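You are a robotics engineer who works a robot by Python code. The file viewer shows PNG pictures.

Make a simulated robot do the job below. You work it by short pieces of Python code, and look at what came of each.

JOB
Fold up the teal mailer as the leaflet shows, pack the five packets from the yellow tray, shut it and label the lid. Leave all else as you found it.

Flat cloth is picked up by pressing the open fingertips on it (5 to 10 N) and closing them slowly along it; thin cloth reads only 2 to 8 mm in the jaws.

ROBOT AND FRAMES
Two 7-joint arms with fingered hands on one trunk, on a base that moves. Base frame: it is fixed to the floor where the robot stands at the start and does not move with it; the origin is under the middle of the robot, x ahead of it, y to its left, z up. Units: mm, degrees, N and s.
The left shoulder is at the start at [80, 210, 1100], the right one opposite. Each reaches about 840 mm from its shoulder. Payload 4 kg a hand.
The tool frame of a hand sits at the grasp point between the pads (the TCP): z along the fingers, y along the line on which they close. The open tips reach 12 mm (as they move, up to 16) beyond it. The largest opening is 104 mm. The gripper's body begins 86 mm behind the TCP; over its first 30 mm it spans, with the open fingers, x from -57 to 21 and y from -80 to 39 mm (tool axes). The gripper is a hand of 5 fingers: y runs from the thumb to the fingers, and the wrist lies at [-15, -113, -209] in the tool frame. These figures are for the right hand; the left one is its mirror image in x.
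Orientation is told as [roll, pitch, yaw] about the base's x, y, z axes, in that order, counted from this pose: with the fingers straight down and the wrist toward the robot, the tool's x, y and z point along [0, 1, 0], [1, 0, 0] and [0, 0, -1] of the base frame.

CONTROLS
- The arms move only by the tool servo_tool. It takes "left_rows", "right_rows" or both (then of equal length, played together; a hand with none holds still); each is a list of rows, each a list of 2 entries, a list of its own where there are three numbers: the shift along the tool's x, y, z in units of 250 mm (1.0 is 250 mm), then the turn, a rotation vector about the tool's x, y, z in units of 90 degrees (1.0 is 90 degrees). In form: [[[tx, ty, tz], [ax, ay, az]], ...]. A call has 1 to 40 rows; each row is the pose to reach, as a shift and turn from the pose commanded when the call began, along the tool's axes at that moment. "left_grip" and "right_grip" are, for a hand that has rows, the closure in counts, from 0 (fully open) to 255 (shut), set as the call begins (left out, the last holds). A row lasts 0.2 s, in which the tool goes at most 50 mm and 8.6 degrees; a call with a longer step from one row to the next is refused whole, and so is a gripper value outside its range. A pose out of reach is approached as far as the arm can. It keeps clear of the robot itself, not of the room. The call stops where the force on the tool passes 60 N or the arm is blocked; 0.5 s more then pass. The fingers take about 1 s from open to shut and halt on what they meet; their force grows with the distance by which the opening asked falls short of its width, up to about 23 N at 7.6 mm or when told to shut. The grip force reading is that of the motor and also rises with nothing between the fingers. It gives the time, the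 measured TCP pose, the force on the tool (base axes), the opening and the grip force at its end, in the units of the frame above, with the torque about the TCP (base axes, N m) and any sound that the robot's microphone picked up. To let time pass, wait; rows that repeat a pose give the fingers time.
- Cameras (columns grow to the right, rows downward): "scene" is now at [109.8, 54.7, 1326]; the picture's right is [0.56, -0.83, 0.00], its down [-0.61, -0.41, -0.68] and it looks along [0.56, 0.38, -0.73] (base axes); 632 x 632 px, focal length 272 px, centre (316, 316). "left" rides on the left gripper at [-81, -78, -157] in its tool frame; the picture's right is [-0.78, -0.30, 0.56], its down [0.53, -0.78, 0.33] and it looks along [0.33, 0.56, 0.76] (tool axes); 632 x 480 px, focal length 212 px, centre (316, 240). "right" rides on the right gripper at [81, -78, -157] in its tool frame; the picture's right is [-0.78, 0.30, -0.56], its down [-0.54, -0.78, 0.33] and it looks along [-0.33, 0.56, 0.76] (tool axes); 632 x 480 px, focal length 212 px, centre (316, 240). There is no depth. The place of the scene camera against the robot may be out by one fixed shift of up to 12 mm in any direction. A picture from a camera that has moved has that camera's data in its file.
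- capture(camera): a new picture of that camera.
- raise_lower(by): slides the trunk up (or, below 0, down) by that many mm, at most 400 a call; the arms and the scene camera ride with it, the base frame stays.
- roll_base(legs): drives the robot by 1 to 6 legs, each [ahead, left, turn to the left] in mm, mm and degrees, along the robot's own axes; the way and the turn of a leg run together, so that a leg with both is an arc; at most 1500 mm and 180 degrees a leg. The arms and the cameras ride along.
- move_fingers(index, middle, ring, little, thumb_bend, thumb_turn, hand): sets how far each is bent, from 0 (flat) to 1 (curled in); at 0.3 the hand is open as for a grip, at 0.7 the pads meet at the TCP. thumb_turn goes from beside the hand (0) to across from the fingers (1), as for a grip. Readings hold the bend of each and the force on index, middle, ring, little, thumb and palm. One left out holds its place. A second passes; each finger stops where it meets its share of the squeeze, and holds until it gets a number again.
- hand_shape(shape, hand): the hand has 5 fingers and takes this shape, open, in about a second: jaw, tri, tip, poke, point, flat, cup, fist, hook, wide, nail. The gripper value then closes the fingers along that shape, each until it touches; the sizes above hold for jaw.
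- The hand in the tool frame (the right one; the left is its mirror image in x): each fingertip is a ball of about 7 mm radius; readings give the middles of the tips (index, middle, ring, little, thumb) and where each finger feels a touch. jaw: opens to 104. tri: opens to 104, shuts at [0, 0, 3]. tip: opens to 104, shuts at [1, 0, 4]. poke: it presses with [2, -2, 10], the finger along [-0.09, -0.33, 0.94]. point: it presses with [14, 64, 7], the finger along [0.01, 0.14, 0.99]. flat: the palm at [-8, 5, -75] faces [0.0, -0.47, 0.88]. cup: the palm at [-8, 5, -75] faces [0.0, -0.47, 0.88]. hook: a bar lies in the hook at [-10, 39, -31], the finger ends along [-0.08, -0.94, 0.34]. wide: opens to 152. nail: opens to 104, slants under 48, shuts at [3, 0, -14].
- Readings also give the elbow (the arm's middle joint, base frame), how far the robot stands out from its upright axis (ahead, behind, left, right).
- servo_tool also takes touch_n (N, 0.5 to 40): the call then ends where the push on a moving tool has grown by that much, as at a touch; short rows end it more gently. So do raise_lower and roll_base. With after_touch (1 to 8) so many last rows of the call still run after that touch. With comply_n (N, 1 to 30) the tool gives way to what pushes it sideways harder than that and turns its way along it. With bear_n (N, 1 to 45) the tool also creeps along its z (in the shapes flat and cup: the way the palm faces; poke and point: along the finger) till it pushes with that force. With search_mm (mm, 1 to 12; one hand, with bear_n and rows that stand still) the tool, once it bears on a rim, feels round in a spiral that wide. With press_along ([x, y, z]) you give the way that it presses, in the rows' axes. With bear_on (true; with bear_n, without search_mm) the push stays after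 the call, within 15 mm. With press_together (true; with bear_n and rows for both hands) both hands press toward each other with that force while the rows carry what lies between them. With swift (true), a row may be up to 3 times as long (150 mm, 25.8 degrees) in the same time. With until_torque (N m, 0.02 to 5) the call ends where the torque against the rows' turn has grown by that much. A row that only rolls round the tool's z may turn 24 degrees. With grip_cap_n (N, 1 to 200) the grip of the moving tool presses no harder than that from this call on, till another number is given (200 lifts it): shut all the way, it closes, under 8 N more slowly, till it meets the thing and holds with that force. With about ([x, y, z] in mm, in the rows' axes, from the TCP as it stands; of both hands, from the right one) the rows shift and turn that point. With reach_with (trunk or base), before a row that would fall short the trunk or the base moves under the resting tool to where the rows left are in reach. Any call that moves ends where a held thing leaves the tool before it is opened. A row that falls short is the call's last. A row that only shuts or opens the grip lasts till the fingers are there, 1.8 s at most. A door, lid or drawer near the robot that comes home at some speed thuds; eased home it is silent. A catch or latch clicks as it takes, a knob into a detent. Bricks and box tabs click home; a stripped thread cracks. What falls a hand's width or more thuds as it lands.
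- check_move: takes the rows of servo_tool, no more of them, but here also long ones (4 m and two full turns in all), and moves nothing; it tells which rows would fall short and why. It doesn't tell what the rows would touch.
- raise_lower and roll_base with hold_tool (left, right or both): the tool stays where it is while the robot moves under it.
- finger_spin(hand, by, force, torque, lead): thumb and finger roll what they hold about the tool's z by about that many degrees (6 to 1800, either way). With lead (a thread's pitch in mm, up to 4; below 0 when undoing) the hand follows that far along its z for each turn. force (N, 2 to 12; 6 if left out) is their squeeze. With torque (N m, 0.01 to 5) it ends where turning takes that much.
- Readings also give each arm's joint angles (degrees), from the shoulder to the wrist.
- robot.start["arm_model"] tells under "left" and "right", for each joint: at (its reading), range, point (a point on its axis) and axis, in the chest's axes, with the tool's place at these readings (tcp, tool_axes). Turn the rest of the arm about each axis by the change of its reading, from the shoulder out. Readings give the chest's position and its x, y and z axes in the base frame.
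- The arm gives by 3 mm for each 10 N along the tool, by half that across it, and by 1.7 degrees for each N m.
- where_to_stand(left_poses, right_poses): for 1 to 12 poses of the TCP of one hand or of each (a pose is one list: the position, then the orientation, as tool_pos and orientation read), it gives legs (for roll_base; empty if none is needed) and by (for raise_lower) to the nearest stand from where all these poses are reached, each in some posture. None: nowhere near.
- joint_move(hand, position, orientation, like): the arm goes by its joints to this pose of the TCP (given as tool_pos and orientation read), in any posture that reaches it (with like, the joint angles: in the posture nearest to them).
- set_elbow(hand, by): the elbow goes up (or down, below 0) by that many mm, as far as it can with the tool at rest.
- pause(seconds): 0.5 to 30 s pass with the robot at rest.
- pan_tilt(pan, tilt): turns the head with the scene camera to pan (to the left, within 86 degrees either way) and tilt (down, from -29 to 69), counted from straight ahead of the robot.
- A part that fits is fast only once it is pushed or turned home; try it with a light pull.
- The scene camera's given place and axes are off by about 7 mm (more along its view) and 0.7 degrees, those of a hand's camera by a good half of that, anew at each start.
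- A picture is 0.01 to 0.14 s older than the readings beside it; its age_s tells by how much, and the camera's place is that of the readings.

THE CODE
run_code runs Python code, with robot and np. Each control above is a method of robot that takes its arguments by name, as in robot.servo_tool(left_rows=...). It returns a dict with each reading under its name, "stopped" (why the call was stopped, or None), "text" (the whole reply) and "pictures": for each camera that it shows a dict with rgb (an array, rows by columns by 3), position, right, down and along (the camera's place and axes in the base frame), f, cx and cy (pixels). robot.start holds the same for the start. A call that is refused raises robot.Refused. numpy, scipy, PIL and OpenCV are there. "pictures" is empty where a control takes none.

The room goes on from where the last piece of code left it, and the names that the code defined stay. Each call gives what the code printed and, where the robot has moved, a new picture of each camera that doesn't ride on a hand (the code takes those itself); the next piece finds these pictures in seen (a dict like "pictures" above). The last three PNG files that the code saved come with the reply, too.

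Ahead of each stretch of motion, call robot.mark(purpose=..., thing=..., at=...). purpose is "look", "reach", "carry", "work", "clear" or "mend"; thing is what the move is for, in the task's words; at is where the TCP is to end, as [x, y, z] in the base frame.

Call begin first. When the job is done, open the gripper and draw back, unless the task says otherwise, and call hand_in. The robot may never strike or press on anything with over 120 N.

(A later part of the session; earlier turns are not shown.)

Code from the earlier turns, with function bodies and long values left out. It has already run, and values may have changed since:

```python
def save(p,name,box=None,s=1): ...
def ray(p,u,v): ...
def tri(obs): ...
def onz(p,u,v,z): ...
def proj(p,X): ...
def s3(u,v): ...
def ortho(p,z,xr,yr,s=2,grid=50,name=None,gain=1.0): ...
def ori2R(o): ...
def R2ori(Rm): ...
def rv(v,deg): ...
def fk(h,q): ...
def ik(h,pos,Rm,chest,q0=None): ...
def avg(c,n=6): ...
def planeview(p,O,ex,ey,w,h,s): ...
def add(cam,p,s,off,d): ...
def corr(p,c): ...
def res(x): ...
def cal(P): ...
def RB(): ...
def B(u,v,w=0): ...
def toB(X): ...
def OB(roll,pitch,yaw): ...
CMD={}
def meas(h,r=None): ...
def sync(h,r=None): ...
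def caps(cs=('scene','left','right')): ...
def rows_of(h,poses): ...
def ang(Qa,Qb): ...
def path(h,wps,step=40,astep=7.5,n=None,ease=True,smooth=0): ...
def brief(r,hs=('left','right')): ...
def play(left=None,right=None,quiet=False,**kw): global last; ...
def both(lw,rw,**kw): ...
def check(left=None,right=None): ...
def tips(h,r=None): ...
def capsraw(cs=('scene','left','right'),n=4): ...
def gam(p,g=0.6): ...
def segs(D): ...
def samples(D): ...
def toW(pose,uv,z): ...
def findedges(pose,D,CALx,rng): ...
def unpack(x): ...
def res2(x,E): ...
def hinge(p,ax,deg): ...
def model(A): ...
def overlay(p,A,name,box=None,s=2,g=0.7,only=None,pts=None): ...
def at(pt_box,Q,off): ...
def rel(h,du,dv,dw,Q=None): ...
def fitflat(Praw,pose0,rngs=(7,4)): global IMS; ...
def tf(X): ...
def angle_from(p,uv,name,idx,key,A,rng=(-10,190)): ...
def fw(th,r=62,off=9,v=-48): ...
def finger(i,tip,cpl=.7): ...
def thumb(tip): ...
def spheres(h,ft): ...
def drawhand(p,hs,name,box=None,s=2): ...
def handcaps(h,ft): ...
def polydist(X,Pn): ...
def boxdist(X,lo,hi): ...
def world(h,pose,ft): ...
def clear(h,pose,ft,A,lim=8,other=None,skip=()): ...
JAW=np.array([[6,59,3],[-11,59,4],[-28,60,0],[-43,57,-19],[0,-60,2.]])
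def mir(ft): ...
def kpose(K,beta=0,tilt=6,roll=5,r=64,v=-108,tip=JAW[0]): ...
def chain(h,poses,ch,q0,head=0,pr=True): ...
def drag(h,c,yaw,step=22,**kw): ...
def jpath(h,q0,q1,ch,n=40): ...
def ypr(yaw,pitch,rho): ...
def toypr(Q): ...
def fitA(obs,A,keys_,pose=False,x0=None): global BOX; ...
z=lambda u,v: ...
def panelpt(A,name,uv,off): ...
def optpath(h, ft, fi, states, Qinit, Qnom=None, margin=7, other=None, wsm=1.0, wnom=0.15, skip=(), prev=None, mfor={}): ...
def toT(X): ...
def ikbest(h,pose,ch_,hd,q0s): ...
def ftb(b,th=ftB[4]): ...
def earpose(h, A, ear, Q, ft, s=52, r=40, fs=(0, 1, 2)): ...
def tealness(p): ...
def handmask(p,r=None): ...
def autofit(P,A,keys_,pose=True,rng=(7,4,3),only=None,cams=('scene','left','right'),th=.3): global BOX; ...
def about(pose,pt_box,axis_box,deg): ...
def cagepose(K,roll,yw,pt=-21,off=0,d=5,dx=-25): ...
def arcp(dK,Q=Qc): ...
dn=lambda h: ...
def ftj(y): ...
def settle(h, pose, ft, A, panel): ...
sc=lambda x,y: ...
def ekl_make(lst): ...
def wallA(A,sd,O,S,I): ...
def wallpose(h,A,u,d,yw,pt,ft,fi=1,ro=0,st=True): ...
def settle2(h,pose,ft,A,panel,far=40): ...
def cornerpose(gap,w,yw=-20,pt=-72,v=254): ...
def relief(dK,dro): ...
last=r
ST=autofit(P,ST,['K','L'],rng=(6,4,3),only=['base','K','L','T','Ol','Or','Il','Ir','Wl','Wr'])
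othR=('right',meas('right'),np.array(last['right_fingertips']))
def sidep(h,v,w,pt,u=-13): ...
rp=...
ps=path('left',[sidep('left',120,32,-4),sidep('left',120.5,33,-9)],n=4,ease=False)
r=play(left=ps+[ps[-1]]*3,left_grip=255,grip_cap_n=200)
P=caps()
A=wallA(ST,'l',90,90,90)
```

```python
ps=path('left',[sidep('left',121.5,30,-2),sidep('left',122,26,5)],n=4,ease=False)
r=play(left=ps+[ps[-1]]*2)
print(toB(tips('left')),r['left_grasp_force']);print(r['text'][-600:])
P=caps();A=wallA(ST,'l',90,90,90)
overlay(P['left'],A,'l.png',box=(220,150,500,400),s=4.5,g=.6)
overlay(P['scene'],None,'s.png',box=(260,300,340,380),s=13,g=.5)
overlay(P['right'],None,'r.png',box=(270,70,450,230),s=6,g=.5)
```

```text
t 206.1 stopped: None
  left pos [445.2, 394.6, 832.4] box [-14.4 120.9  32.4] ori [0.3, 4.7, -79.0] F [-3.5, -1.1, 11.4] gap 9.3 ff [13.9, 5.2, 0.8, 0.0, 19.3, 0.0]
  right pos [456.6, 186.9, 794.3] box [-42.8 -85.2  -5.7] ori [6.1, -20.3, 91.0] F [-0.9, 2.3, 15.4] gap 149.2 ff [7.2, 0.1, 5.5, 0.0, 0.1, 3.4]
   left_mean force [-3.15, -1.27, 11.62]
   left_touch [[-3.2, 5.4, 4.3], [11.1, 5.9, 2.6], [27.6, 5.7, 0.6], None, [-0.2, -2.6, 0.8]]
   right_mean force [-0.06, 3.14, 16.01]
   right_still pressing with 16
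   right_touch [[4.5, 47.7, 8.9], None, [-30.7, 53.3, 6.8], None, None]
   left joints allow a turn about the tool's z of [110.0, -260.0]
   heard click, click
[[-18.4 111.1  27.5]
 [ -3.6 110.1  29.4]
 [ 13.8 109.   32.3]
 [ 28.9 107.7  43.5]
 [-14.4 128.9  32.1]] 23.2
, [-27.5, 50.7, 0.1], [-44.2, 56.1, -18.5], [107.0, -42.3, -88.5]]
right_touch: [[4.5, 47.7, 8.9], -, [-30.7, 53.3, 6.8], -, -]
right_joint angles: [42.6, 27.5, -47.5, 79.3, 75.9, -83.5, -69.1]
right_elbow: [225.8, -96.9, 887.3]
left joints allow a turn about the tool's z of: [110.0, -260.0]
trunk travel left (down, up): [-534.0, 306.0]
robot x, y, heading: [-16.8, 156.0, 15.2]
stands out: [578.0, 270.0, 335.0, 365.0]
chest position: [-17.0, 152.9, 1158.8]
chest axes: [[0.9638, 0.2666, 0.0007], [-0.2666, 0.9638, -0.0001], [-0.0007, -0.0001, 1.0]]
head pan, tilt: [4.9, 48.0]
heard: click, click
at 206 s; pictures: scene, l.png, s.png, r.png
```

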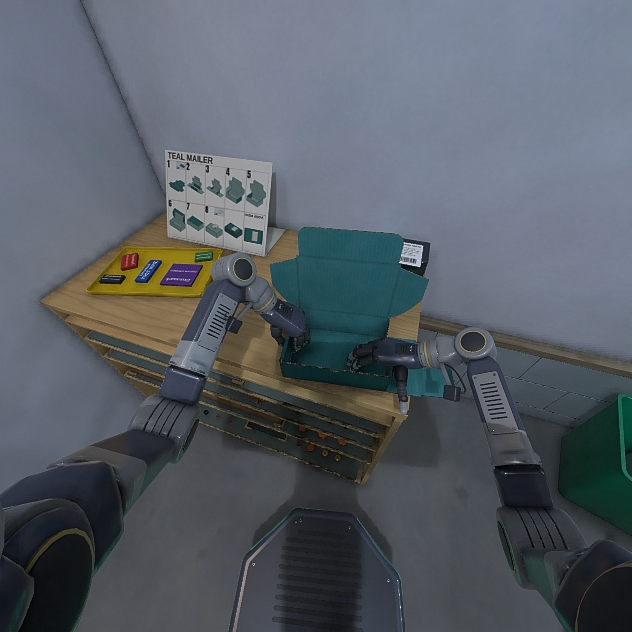

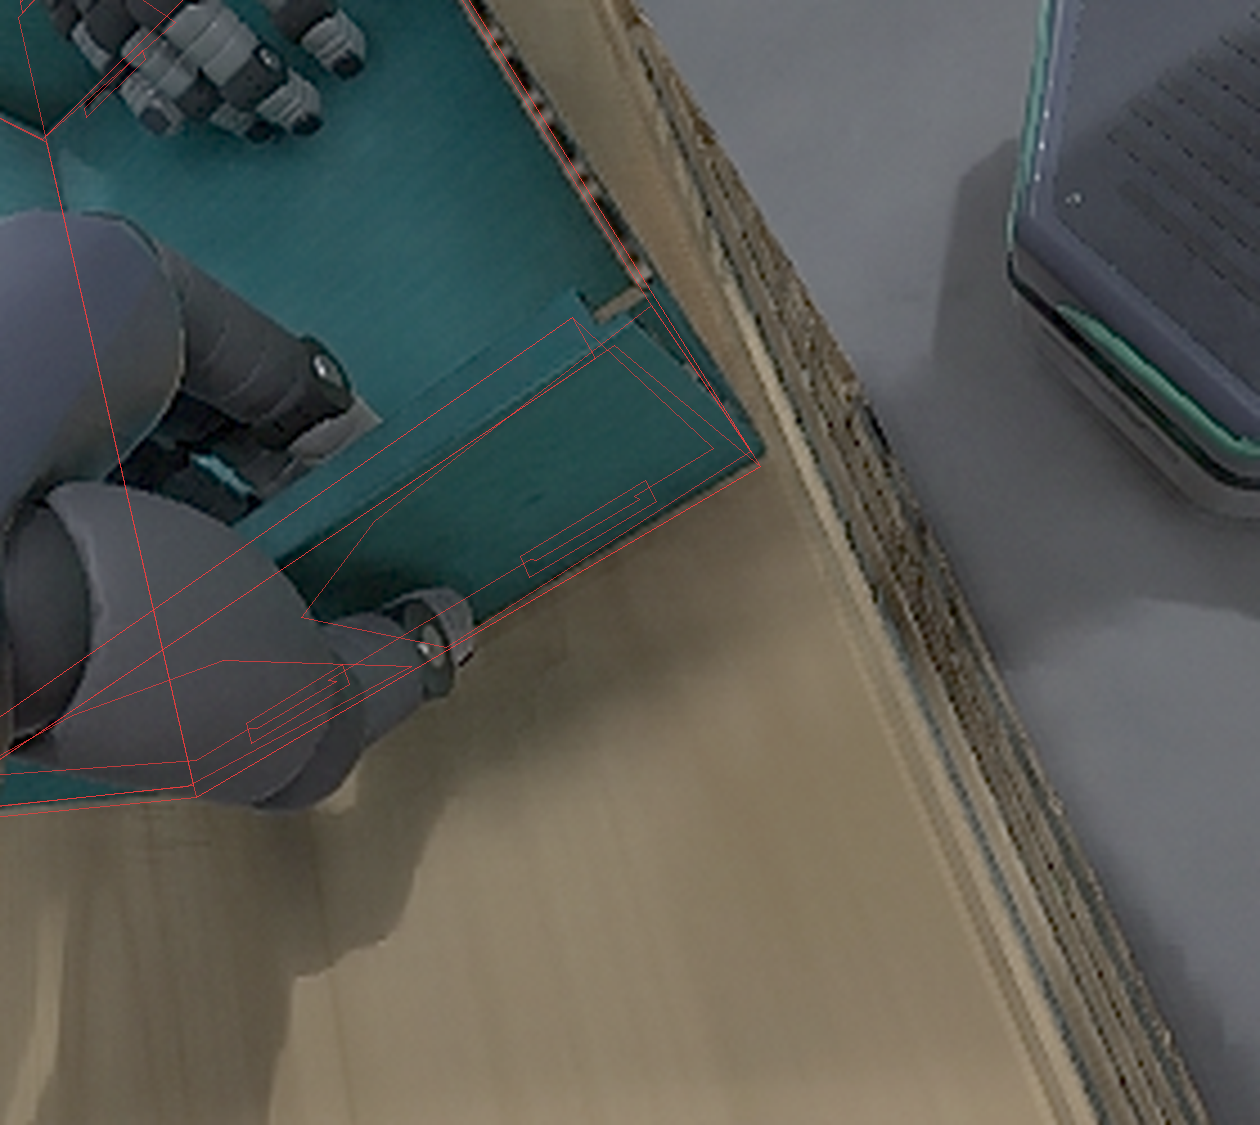

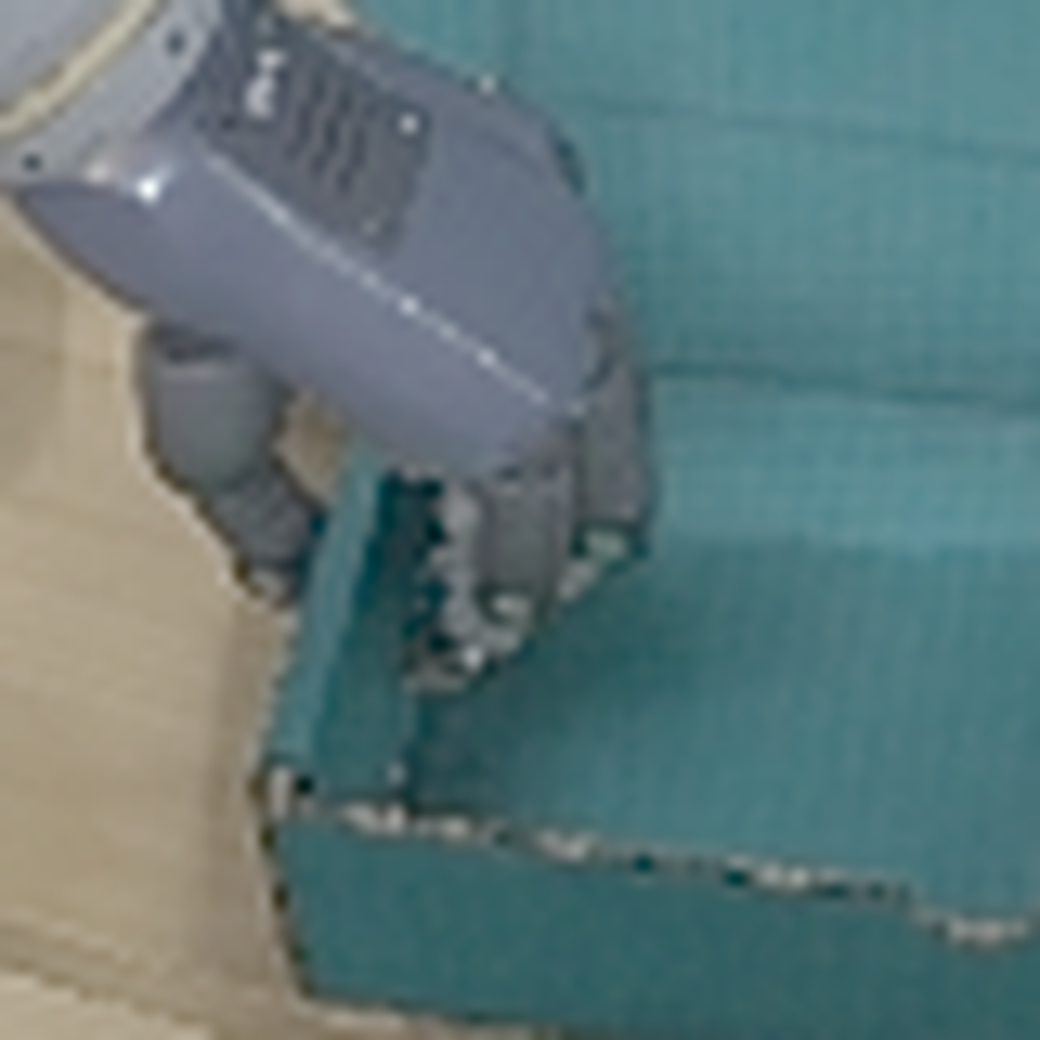

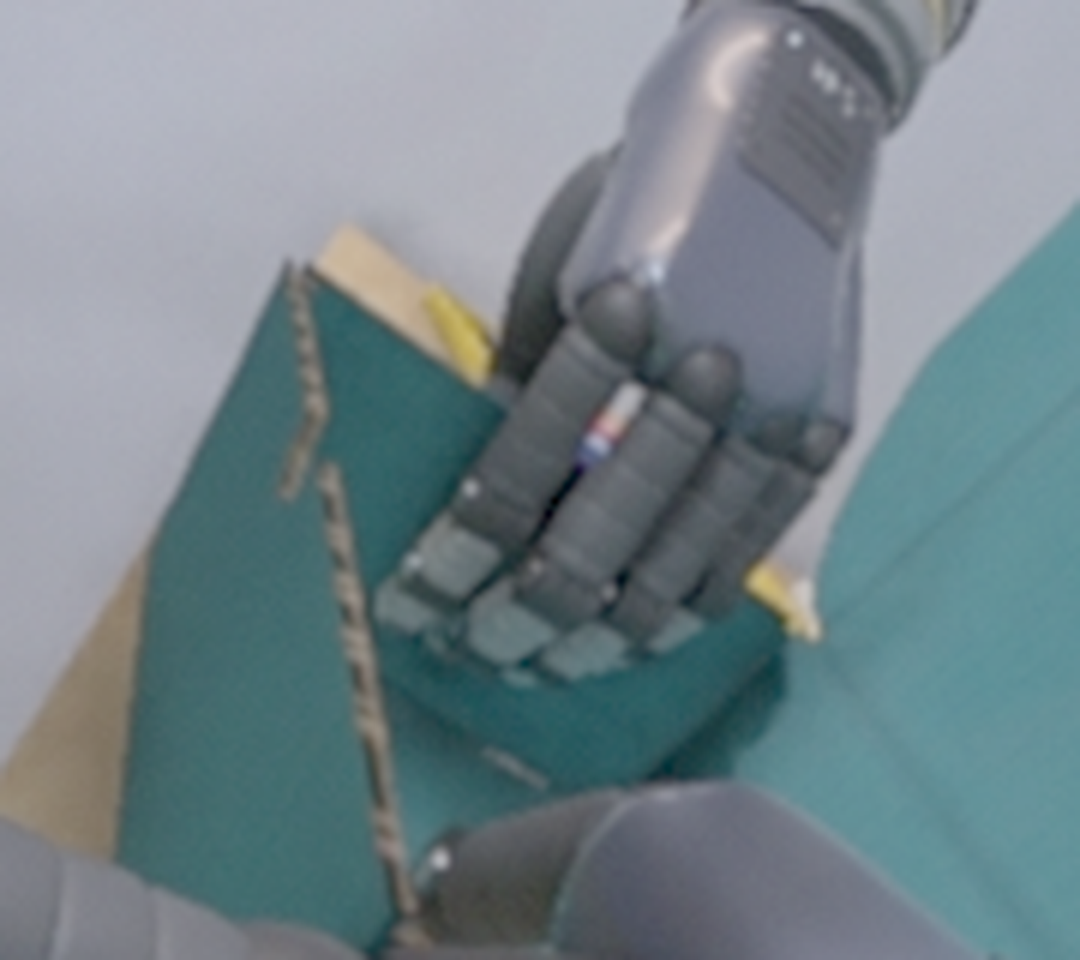

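```python
ST=wallA(ST,'l',90,90,90);ST.update(EFl=90,EKl=90,EFr=83,EKr=88,F=83,K=84)
ST=autofit(P,dict(ST,K=87),['K','L'],rng=(5,3),only=['base','K','L','T','Or','Ir','Wl','Wr']);ST['K']=84
ftH=mir(ftj(41))
hl=sidep('left',92,13.5,3)
print(toB(hl[0]+ftH@hl[1].T),clear('left',hl,ftH,ST,lim=8,other=othR))
othL=('left',hl,ftH)
ftRS=ftj(38)
rw=[];rwA=[]
for O,u,d,yw,pt,s_ in[(-7,-34,54,52,-68,0),(0,-34,54,52,-68,0),(13,-30,54,56,-66,3),(26,-24,55,62,-62,4),(40,-18,56,70,-56,4),(55,-11,56,78,-52,4),(70,-6,55,84,-50,4),(84,-6,54,88,-47,4)]:
    A=wallA(ST,'r',O,s_,s_);p_=wallpose('right',A,u,d,yw,pt,ftRS);rw.append(p_);rwA.append(A)
    print(O,toB(p_[0]),toB(p_[0]+p_[1]@ftRS[1]),[c for c in clear('right',p_,ftRS,A,lim=14,other=othL) if c[2]!='Ir'][:6])
ftR=np.array(last['right_fingertips'])
y1=(B(-42,-88,40),rv(RB()[:,1],5)@RB()@ypr(80,-21,0));y2=(B(-45,-135,76),RB()@ypr(76,-24,0));y3=(B(-58,-250,62),RB()@ypr(66,-40,0));y4=(B(-76,-325,-5),RB()@ypr(56,-58,0))
y5=(rw[0][0]+RB()@np.array([-22,-36,-6.]),rw[0][1])
ps=path('right',[y1,y2,y3,y4,y5],smooth=1)
for p_ in ps: print(toB(p_[0]),clear('right',p_,ftR,ST,lim=10,other=othL)[:4])
print(clear('right',y5,JAW,ST,lim=30))
pp=path('right',[y1,y2,y3,y4,y5]+rw+[sidep('right',100,72,-28),sidep('right',121,28,3)],step=48,astep=8.4);print(len(pp));check(right=pp)
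```

```text
{'K': 90.4, 'L': -5.0} [484.6 277.5 800. ] 11.04 n {'scene': 56, 'left': 46, 'right': 35} {'base': 26, 'K': 1, 'T': 34, 'Wl': 21, 'Wr': 48, 'Or': 6, 'Ir': 1} med err 0.72
[[-18.5  51.2   7.9]
 [ -1.7  51.4   7.6]
 [ 15.1  50.   10.5]
 [ 29.2  49.4  26.1]
 [-13.2 133.3  12.8]] [(-12, 't.0', 'Ol'), (-11, 't.0', 'Sl'), (-6, 't.0', 'EFl'), (-6, 't.0', 'Il'), (-4, 't.1', 'Ol'), (-2, 'f1.2', 'base'), (-1, 'f0.2', 'base'), (-1, 't.1', 'EFl'), (0, 'f1.2', 'table'), (0, 't.2', 'Ol'), (1, 'f0.2', 'table'), (1, 'f2.2', 'base'), (2, 't.1', 'Sl'), (3, 'f2.2', 'table'), (3, 't.1', 'Il'), (3, 't.2', 'EFl'), (5, 't.2', 'table'), (6, 't.2', 'base'), (7, 't.2', 'Il')]
-7 [ -53.8 -261.   -89.1] [ -34.  -254.1  -55.5] []
0 [ -53.8 -267.   -68.8] [ -34.  -260.   -35.2] []
13 [ -49.9 -273.3  -22.3] [ -30.  -264.    10.7] []
26 [ -43.9 -268.8   18.1] [ -24.  -255.5   49.7] []
40 [ -36.9 -256.8   54. ] [ -18.  -237.9   83.2] []
55 [ -27.5 -231.6   84.7] [ -11.  -208.3  112.1] []
70 [ -20.1 -198.8  103.4] [  -6.  -173.   129.9] []
84 [ -18.3 -167.   111.8] [  -6.  -138.9  136.9] []
[-44.3 -87.3  16.9] []
[ -43.5 -101.9   44.5] []
[ -45.  -129.5   65.2] []
[ -48.5 -165.    70.8] [(8, 'f0.2', 'EFr')]
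[ -52.7 -202.8   67.7] []
[ -57.4 -238.8   59.5] []
[ -63.  -269.6   42.8] []
[ -69.2 -296.8   20.2] []
[ -74.1 -314.4   -6.6] []
[ -75.8 -313.6  -39.8] [(2, 'f0.2', 'Ir'), (8, 'f1.2', 'Ir')]
[ -75.8 -304.2  -72. ] []
[ -75.8 -297.   -95.1] []
[(29, 'f0.1', 'Ir'), (30, 'f0.2', 'Ir')]
23
every row is in reach
right fingertips at the last pose, as now bent (base frame): [[480.0, 199.0, 813.0], [495.0, 213.0, 812.0], [512.0, 209.0, 817.0], [528.0, 218.0, 835.0], [399.0, 97.0, 913.0]]
at 206 s; pictures: scene
```

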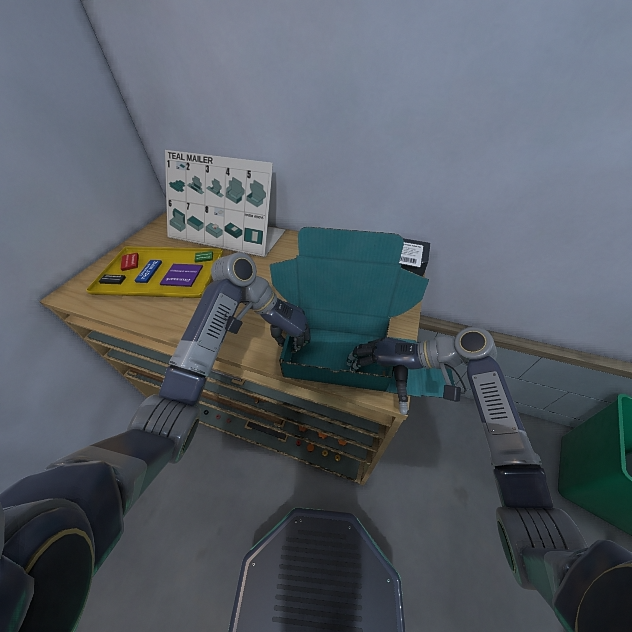

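```python
BOX=dict(c=np.array([483.5,277.9,800]),yaw=11.0)
for v,pt in((108,1),(112,2),(110,-1)):
    hl=sidep('left',v,13.5,pt);print(v,pt,toB(hl[0]+ftH@hl[1].T)[[1,4]].round(1).tolist(),[c for c in clear('left',hl,ftH,ST,lim=8) if c[2] not in('base','table')])
hl=sidep('left',112,13,2)
robot.mark(purpose='work',thing="teal mailer's base",at=[float(x) for x in hl[0]])
r=play(left=[sidep('left',122,29,4),sidep('left',119,25,3),sidep('left',114,18,2),sidep('left',112,13,2)],left_grip=140)
print(toB(tips('left')))
if r['stopped']: r=play(left=path('left',[hl],step=6),left_grip=140)
play(left=[CMD['left']]*4,bear_n=18,bear_on=True)
print(toB(tips('left')))
```

```text
108 1 [[-1.7, 67.3, 9.0], [-13.2, 149.2, 11.4]] [(4, 't.0', 'Ol'), (4, 't.0', 'Sl')]
112 2 [[-1.7, 71.4, 8.3], [-13.2, 153.2, 12.1]] [(6, 't.0', 'Ol'), (6, 't.0', 'Sl')]
110 -1 [[-1.7, 69.1, 10.4], [-13.2, 151.1, 9.9]] [(8, 't.0', 'Ol'), (8, 't.0', 'Sl')]
t 207.4 stopped: None
  left pos [447.8, 386.3, 815.0] box [-14.4 113.2  15. ] ori [0.2, 2.0, -78.8] F [-0.3, 3.2, 6.5] gap 66.8 ff [5.1, 2.1, 0.1, 0.0, 0.0, 0.1]
  right pos [456.8, 187.0, 794.3] box [-43.6 -84.1  -5.7] ori [6.1, -20.3, 91.1] F [-1.1, 0.1, 16.2] gap 149.1 ff [7.4, 0.1, 5.3, 0.1, 0.1, 3.4]
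   left_touch [[-9.3, 41.9, 11.4], [6.3, 38.8, 11.7], None, None, None]
   right_still pressing with 16
   right_touch [[3.7, 48.8, 9.5], None, [-31.2, 53.4, 7.4], None, None]
   left joints allow a turn about the tool's z of [110.0, -260.0]
[[-20.2  73.3   9.6]
 [ -3.9  75.3  10. ]
 [ 14.2  73.6  13.6]
 [ 28.9  70.3  26.3]
 [-14.1 156.7  13.8]]
t 208.7 stopped: None
  left pos [448.0, 383.9, 814.7] box [-14.6 110.8  14.7] ori [0.4, 0.3, -78.7] F [0.1, 0.7, 20.2] gap 68.1 ff [5.6, 14.1, 0.1, 0.0, 0.1, 0.0]
  right pos [456.5, 187.0, 794.3] box [-43.8 -84.1  -5.7] ori [6.1, -20.3, 91.0] F [0.5, 2.4, 16.3] gap 149.3 ff [7.2, 0.1, 5.6, 0.0, 0.1, 3.1]
   left_mean force [-0.59, 1.24, 14.88]
   left_still pressing with 18
   left_touch [[-9.9, 45.1, 11.3], [8.2, 39.1, 12.5], None, None, None]
   right_mean force [-0.39, 1.76, 15.77]
   right_still pressing with 16
   right_touch [[4.8, 47.9, 8.9], None, [-31.0, 53.6, 6.7], None, None]
   left joints allow a turn about the tool's z of [110.0, -260.0]
[[-19.7  68.7   9.9]
 [ -3.7  72.3  11.2]
 [ 12.9  70.   14.8]
 [ 27.6  68.   27.7]
 [-14.1 152.6  11.3]]
at 209 s; pictures: scene
```

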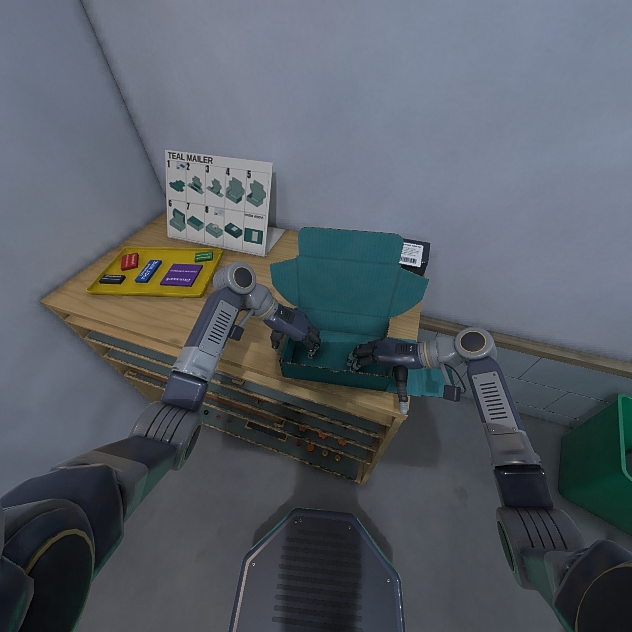

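```python
def run(h,ps,tries=3,**kw):
    # play rows; if the call ends only because a touch was lost, go on with the rows that are left
    while True:
        r=play(**{h:ps},**kw)
        if r['stopped'] and 'held thing left' in r['stopped'] and tries>0:
            tries-=1;p0,Q0=CMD[h];cost=[max(np.linalg.norm(p-p0)/50,ang(Q,Q0)/8.6) for p,Q in ps]
            k=int(np.argmin(cost));k=k+1 if k+1<len(ps) and cost[k+1]<.97 else k
            ps=ps[k:] if cost[k]<.97 else path(h,[ps[k]],ease=False)+ps[k+1:]
            continue
        return r
othL=('left',meas('left'),np.array(last['left_fingertips']))
y2=(B(-45,-135,80),RB()@ypr(76,-24,0));y4=(B(-80,-342,-5),RB()@ypr(56,-58,0));y5=(rw[0][0]+RB()@np.array([-24,-44,-6.]),rw[0][1])
ps=path('right',[y1,y2,y3,y4,y5],smooth=1)
print([clear('right',p_,ftR,ST,lim=10,other=othL)[:2] for p_ in ps])
robot.mark(purpose='reach',thing="teal mailer's right side wall",at=[float(x) for x in y5[0]])
r=run('right',ps)
r=robot.hand_shape(hand='right',shape='jaw');last=r;print(r['right_bend'],r['right_fingertips'])
sync('right')
P=caps()
ST=autofit(P,ST,['K','L'],rng=(8,5,3),only=['base','K','L','T','Or','Ir','Wl','Wr'])
overlay(P['left'],ST,'l.png',box=(200,0,632,330),s=3,g=.6)
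overlay(P['scene'],ST,'s.png',box=(240,220,500,440),s=5)
overlay(P['right'],ST,'r.png',s=2,g=.6)
```

```text
[[], [], [], [], [], [], [], [], [], [], [], []]
t 209.6 stopped: stopped in row 3 (right hand): the held thing left the tool; the commanded pose is now the measured one
  left pos [447.7, 386.2, 814.6] box [-14.5 113.1  14.6] ori [0.4, 0.3, -78.8] F [-3.4, 4.4, 19.9] gap 67.4 ff [6.4, 13.7, 0.0, 0.0, 0.0, 0.0]
  right pos [457.9, 179.6, 811.3] box [-43.9 -91.6  11.3] ori [6.4, -19.3, 89.6] F [-0.4, 1.3, 0.2] gap 146.0 ff [0.1, 0.0, 0.0, 0.1, 0.1, 0.0]
   left_still pressing with 18
   left_touch [[-9.7, 40.7, 12.6], [7.7, 41.0, 12.2], None, None, None]
   right joints allow a turn about the tool's z of [140.0, -130.0]
   stopped in row 3 (right hand) the held thing left the tool; the commanded pose is now the measured one
t 212.3 stopped: None
  left pos [447.6, 384.7, 815.4] box [-14.9 111.7  15.4] ori [0.6, 0.6, -78.8] F [-4.1, 5.6, 18.2] gap 68.0 ff [0.0, 18.3, 0.0, 0.1, 0.0, 0.0]
  right pos [462.5, -36.2, 704.8] box [ -80.5 -304.3  -95.2] ori [-0.6, -68.3, 63.7] F [0.0, -0.2, 0.3] gap 146.0 ff [0.0, 0.0, 0.1, 0.0, 0.1, 0.0]
   left_still pressing with 18
   left_touch [None, [7.3, 40.5, 11.6], None, None, None]
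   right joints allow a turn about the tool's z of [300.0, -10.0]
[0.31, 0.3, 0.3, 0.33, 0.29, 0.96] [[6.0, 58.1, 3.1], [-10.8, 58.9, 4.3], [-26.7, 60.1, 0.0], [-43.0, 54.5, -16.5], [1.8, -60.4, 0.9]]
{'K': 89.0, 'L': -4.0} [481.6 276.3 800. ] 11.04 n {'scene': 81, 'left': 44, 'right': 30} {'base': 18, 'K': 1, 'T': 34, 'Wl': 9, 'Wr': 62, 'Or': 10, 'Ir': 20, 'L': 1} med err 0.45
at 213 s; pictures: scene, l.png, s.png, r.png
```

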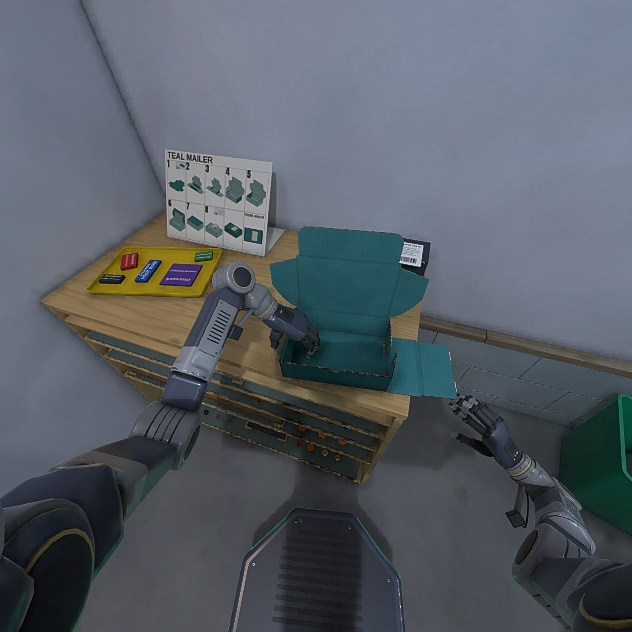

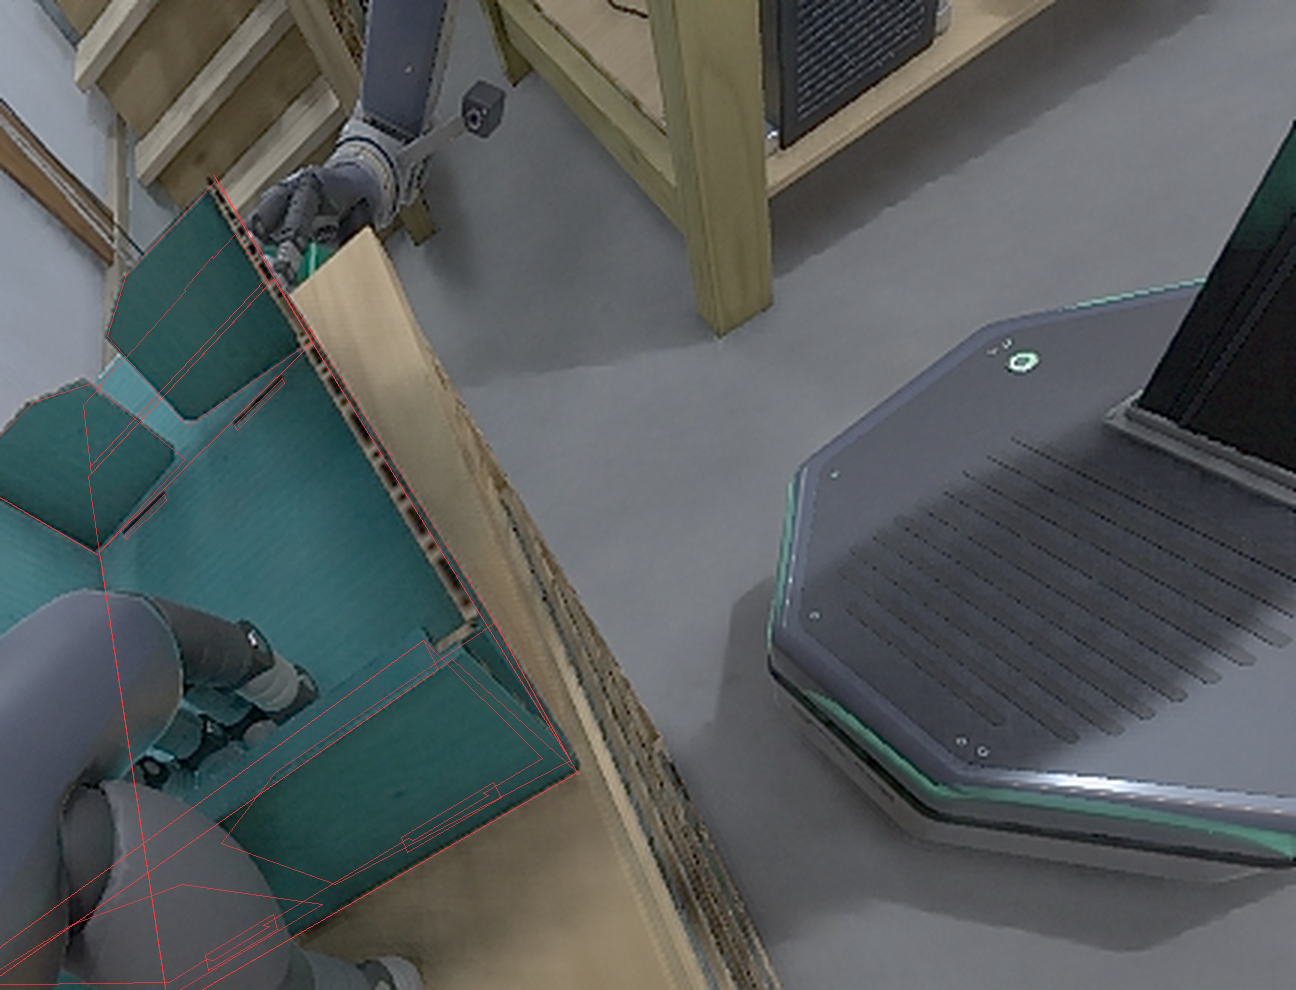

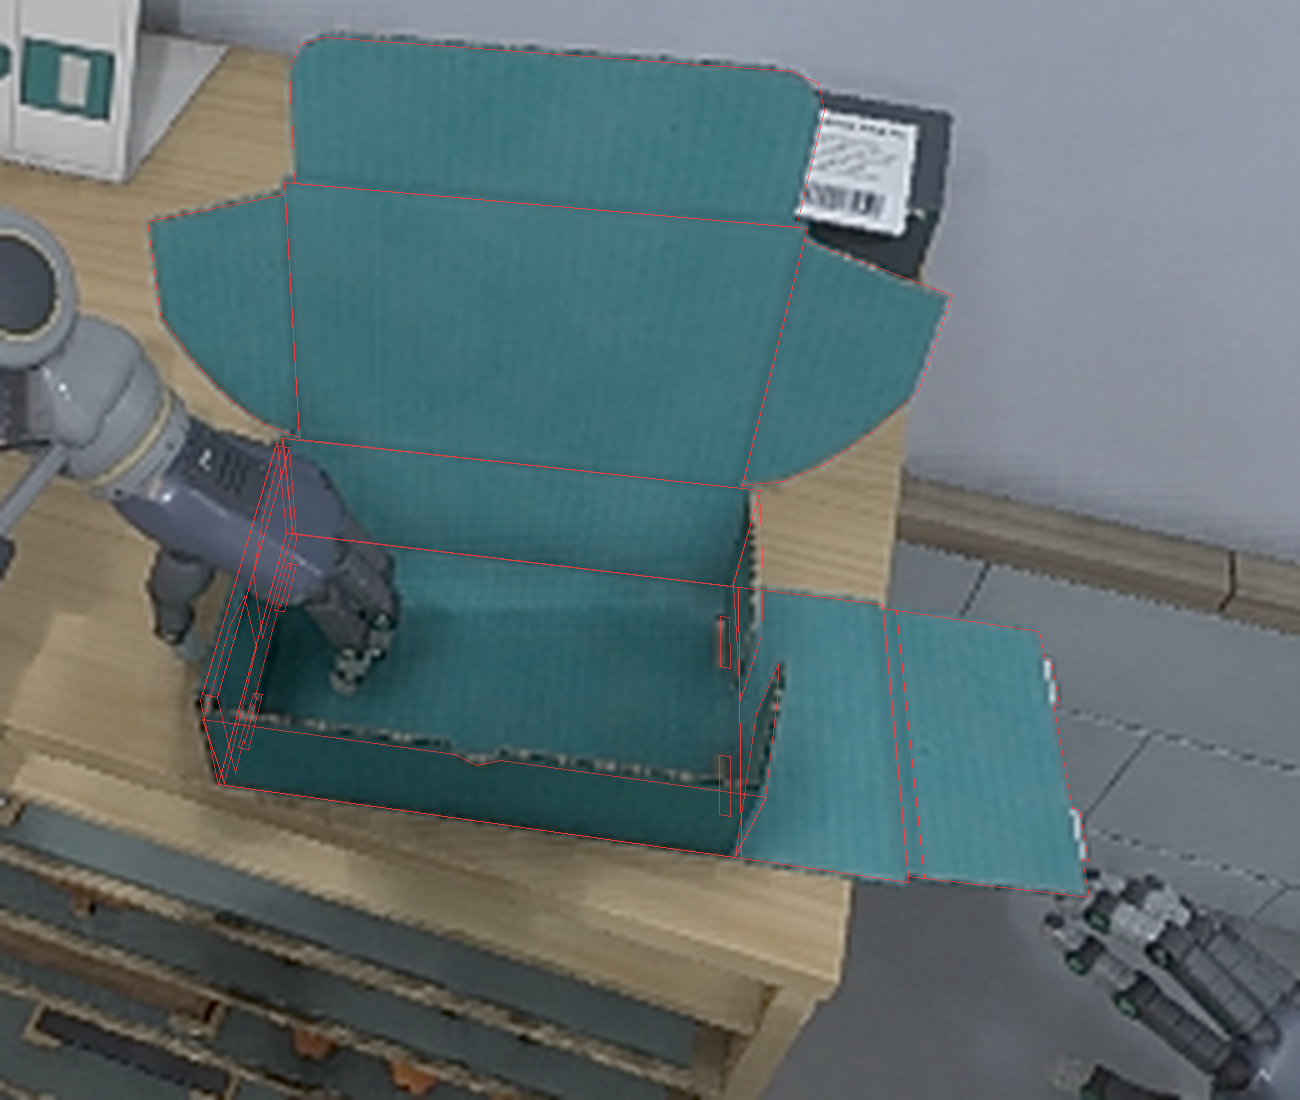

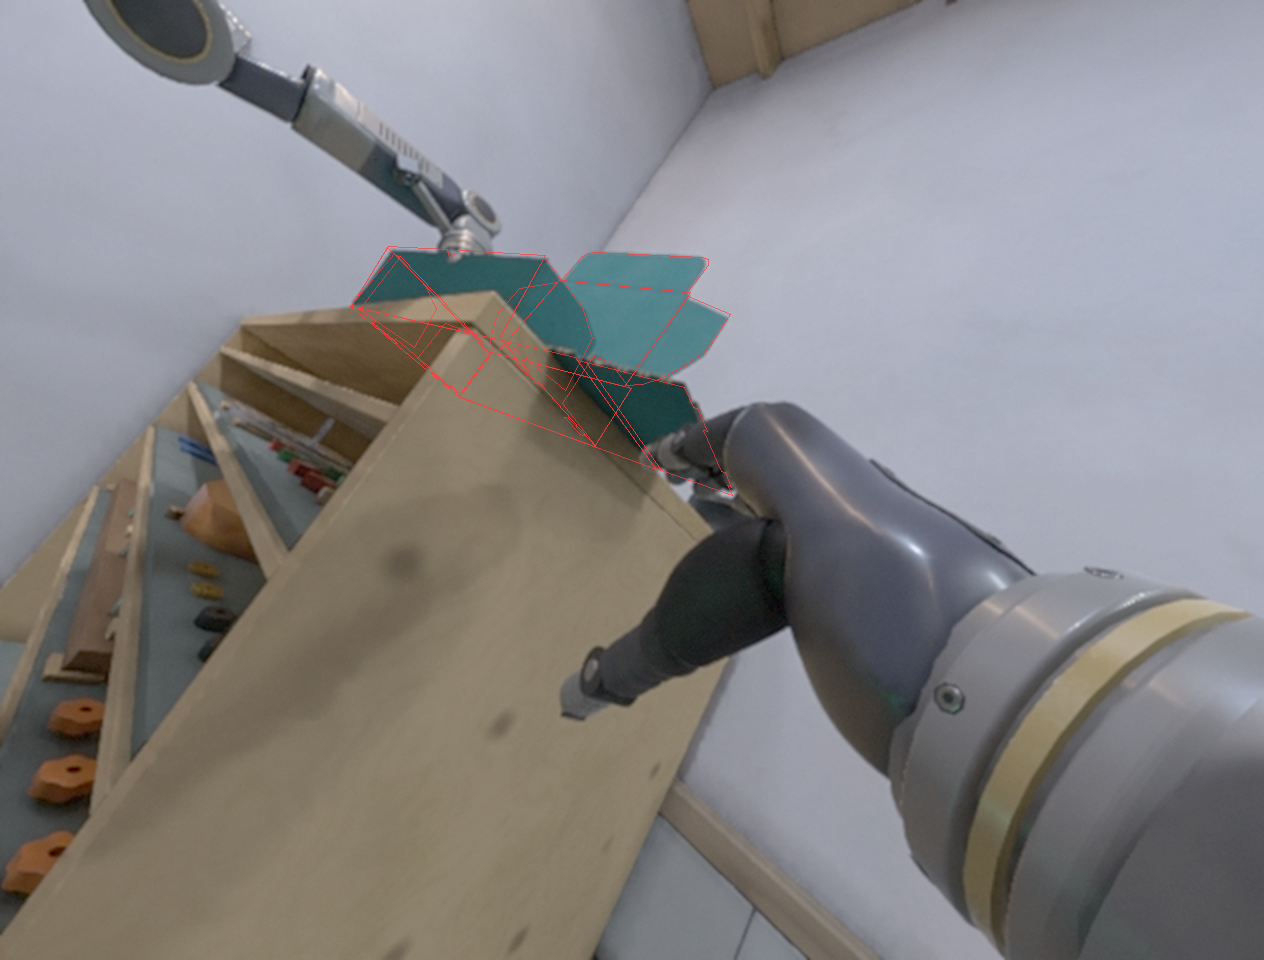

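```python
BOX=dict(c=np.array([482.3,276.8,800]),yaw=11.03);ST.update(F=85,K=87.5,L=-2.5)
othL=('left',meas('left'),np.array(last['left_fingertips']))
rw=[];rwA=[]
for O,u,d,yw,pt,s_ in[(-5,-34,54,52,-68,0),(0,-34,54,52,-68,0),(13,-30,54,56,-66,3),(26,-24,55,62,-62,4),(40,-18,56,70,-56,4),(55,-11,56,78,-52,4),(70,-6,55,84,-50,4),(84,-6,54,88,-47,4)]:
    A=wallA(ST,'r',O,s_,s_);rw.append(wallpose('right',A,u,d,yw,pt,ftRS));rwA.append(A)
robot.mark(purpose='work',thing="teal mailer's right side wall",at=[float(x) for x in rw[-1][0]])
r=run('right',path('right',rw,step=22,astep=5),right_grip=105,grip_cap_n=200)
print(r['right_fingertips'])
P=caps();A=rwA[-1]
overlay(P['left'],A,'l.png',box=(150,0,420,270),s=4,g=.6)
overlay(P['scene'],A,'s.png',box=(260,250,460,420),s=6)
overlay(P['right'],A,'r.png',s=2,g=.6)
```

```text
t 216.9 stopped: None
  left pos [447.5, 385.1, 815.6] box [-13.4 113.   15.6] ori [0.6, 0.6, -78.8] F [-3.2, 6.2, 18.4] gap 68.6 ff [0.0, 18.9, 0.1, 0.0, 0.0, 0.0]
  right pos [500.1, 108.0, 910.8] box [ -14.8 -169.1  110.8] ori [-0.1, -47.3, 99.0] F [-0.4, -0.3, 0.5] gap 61.6 ff [0.8, 0.0, 0.0, 0.1, 0.1, 0.0]
   left_still pressing with 18
   left_touch [None, [8.3, 42.4, 12.2], None, None, None]
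   right_touch [[9.6, 39.1, 12.4], None, None, None, None]
   right joints allow a turn about the tool's z of [240.0, -90.0]
[[5.8, 36.6, 3.5], [-11.3, 38.0, 4.2], [-26.5, 38.8, -0.3], [-41.3, 40.2, -12.5], [0.0, -39.0, 2.8]]
at 217 s; pictures: scene, l.png, s.png, r.png
```

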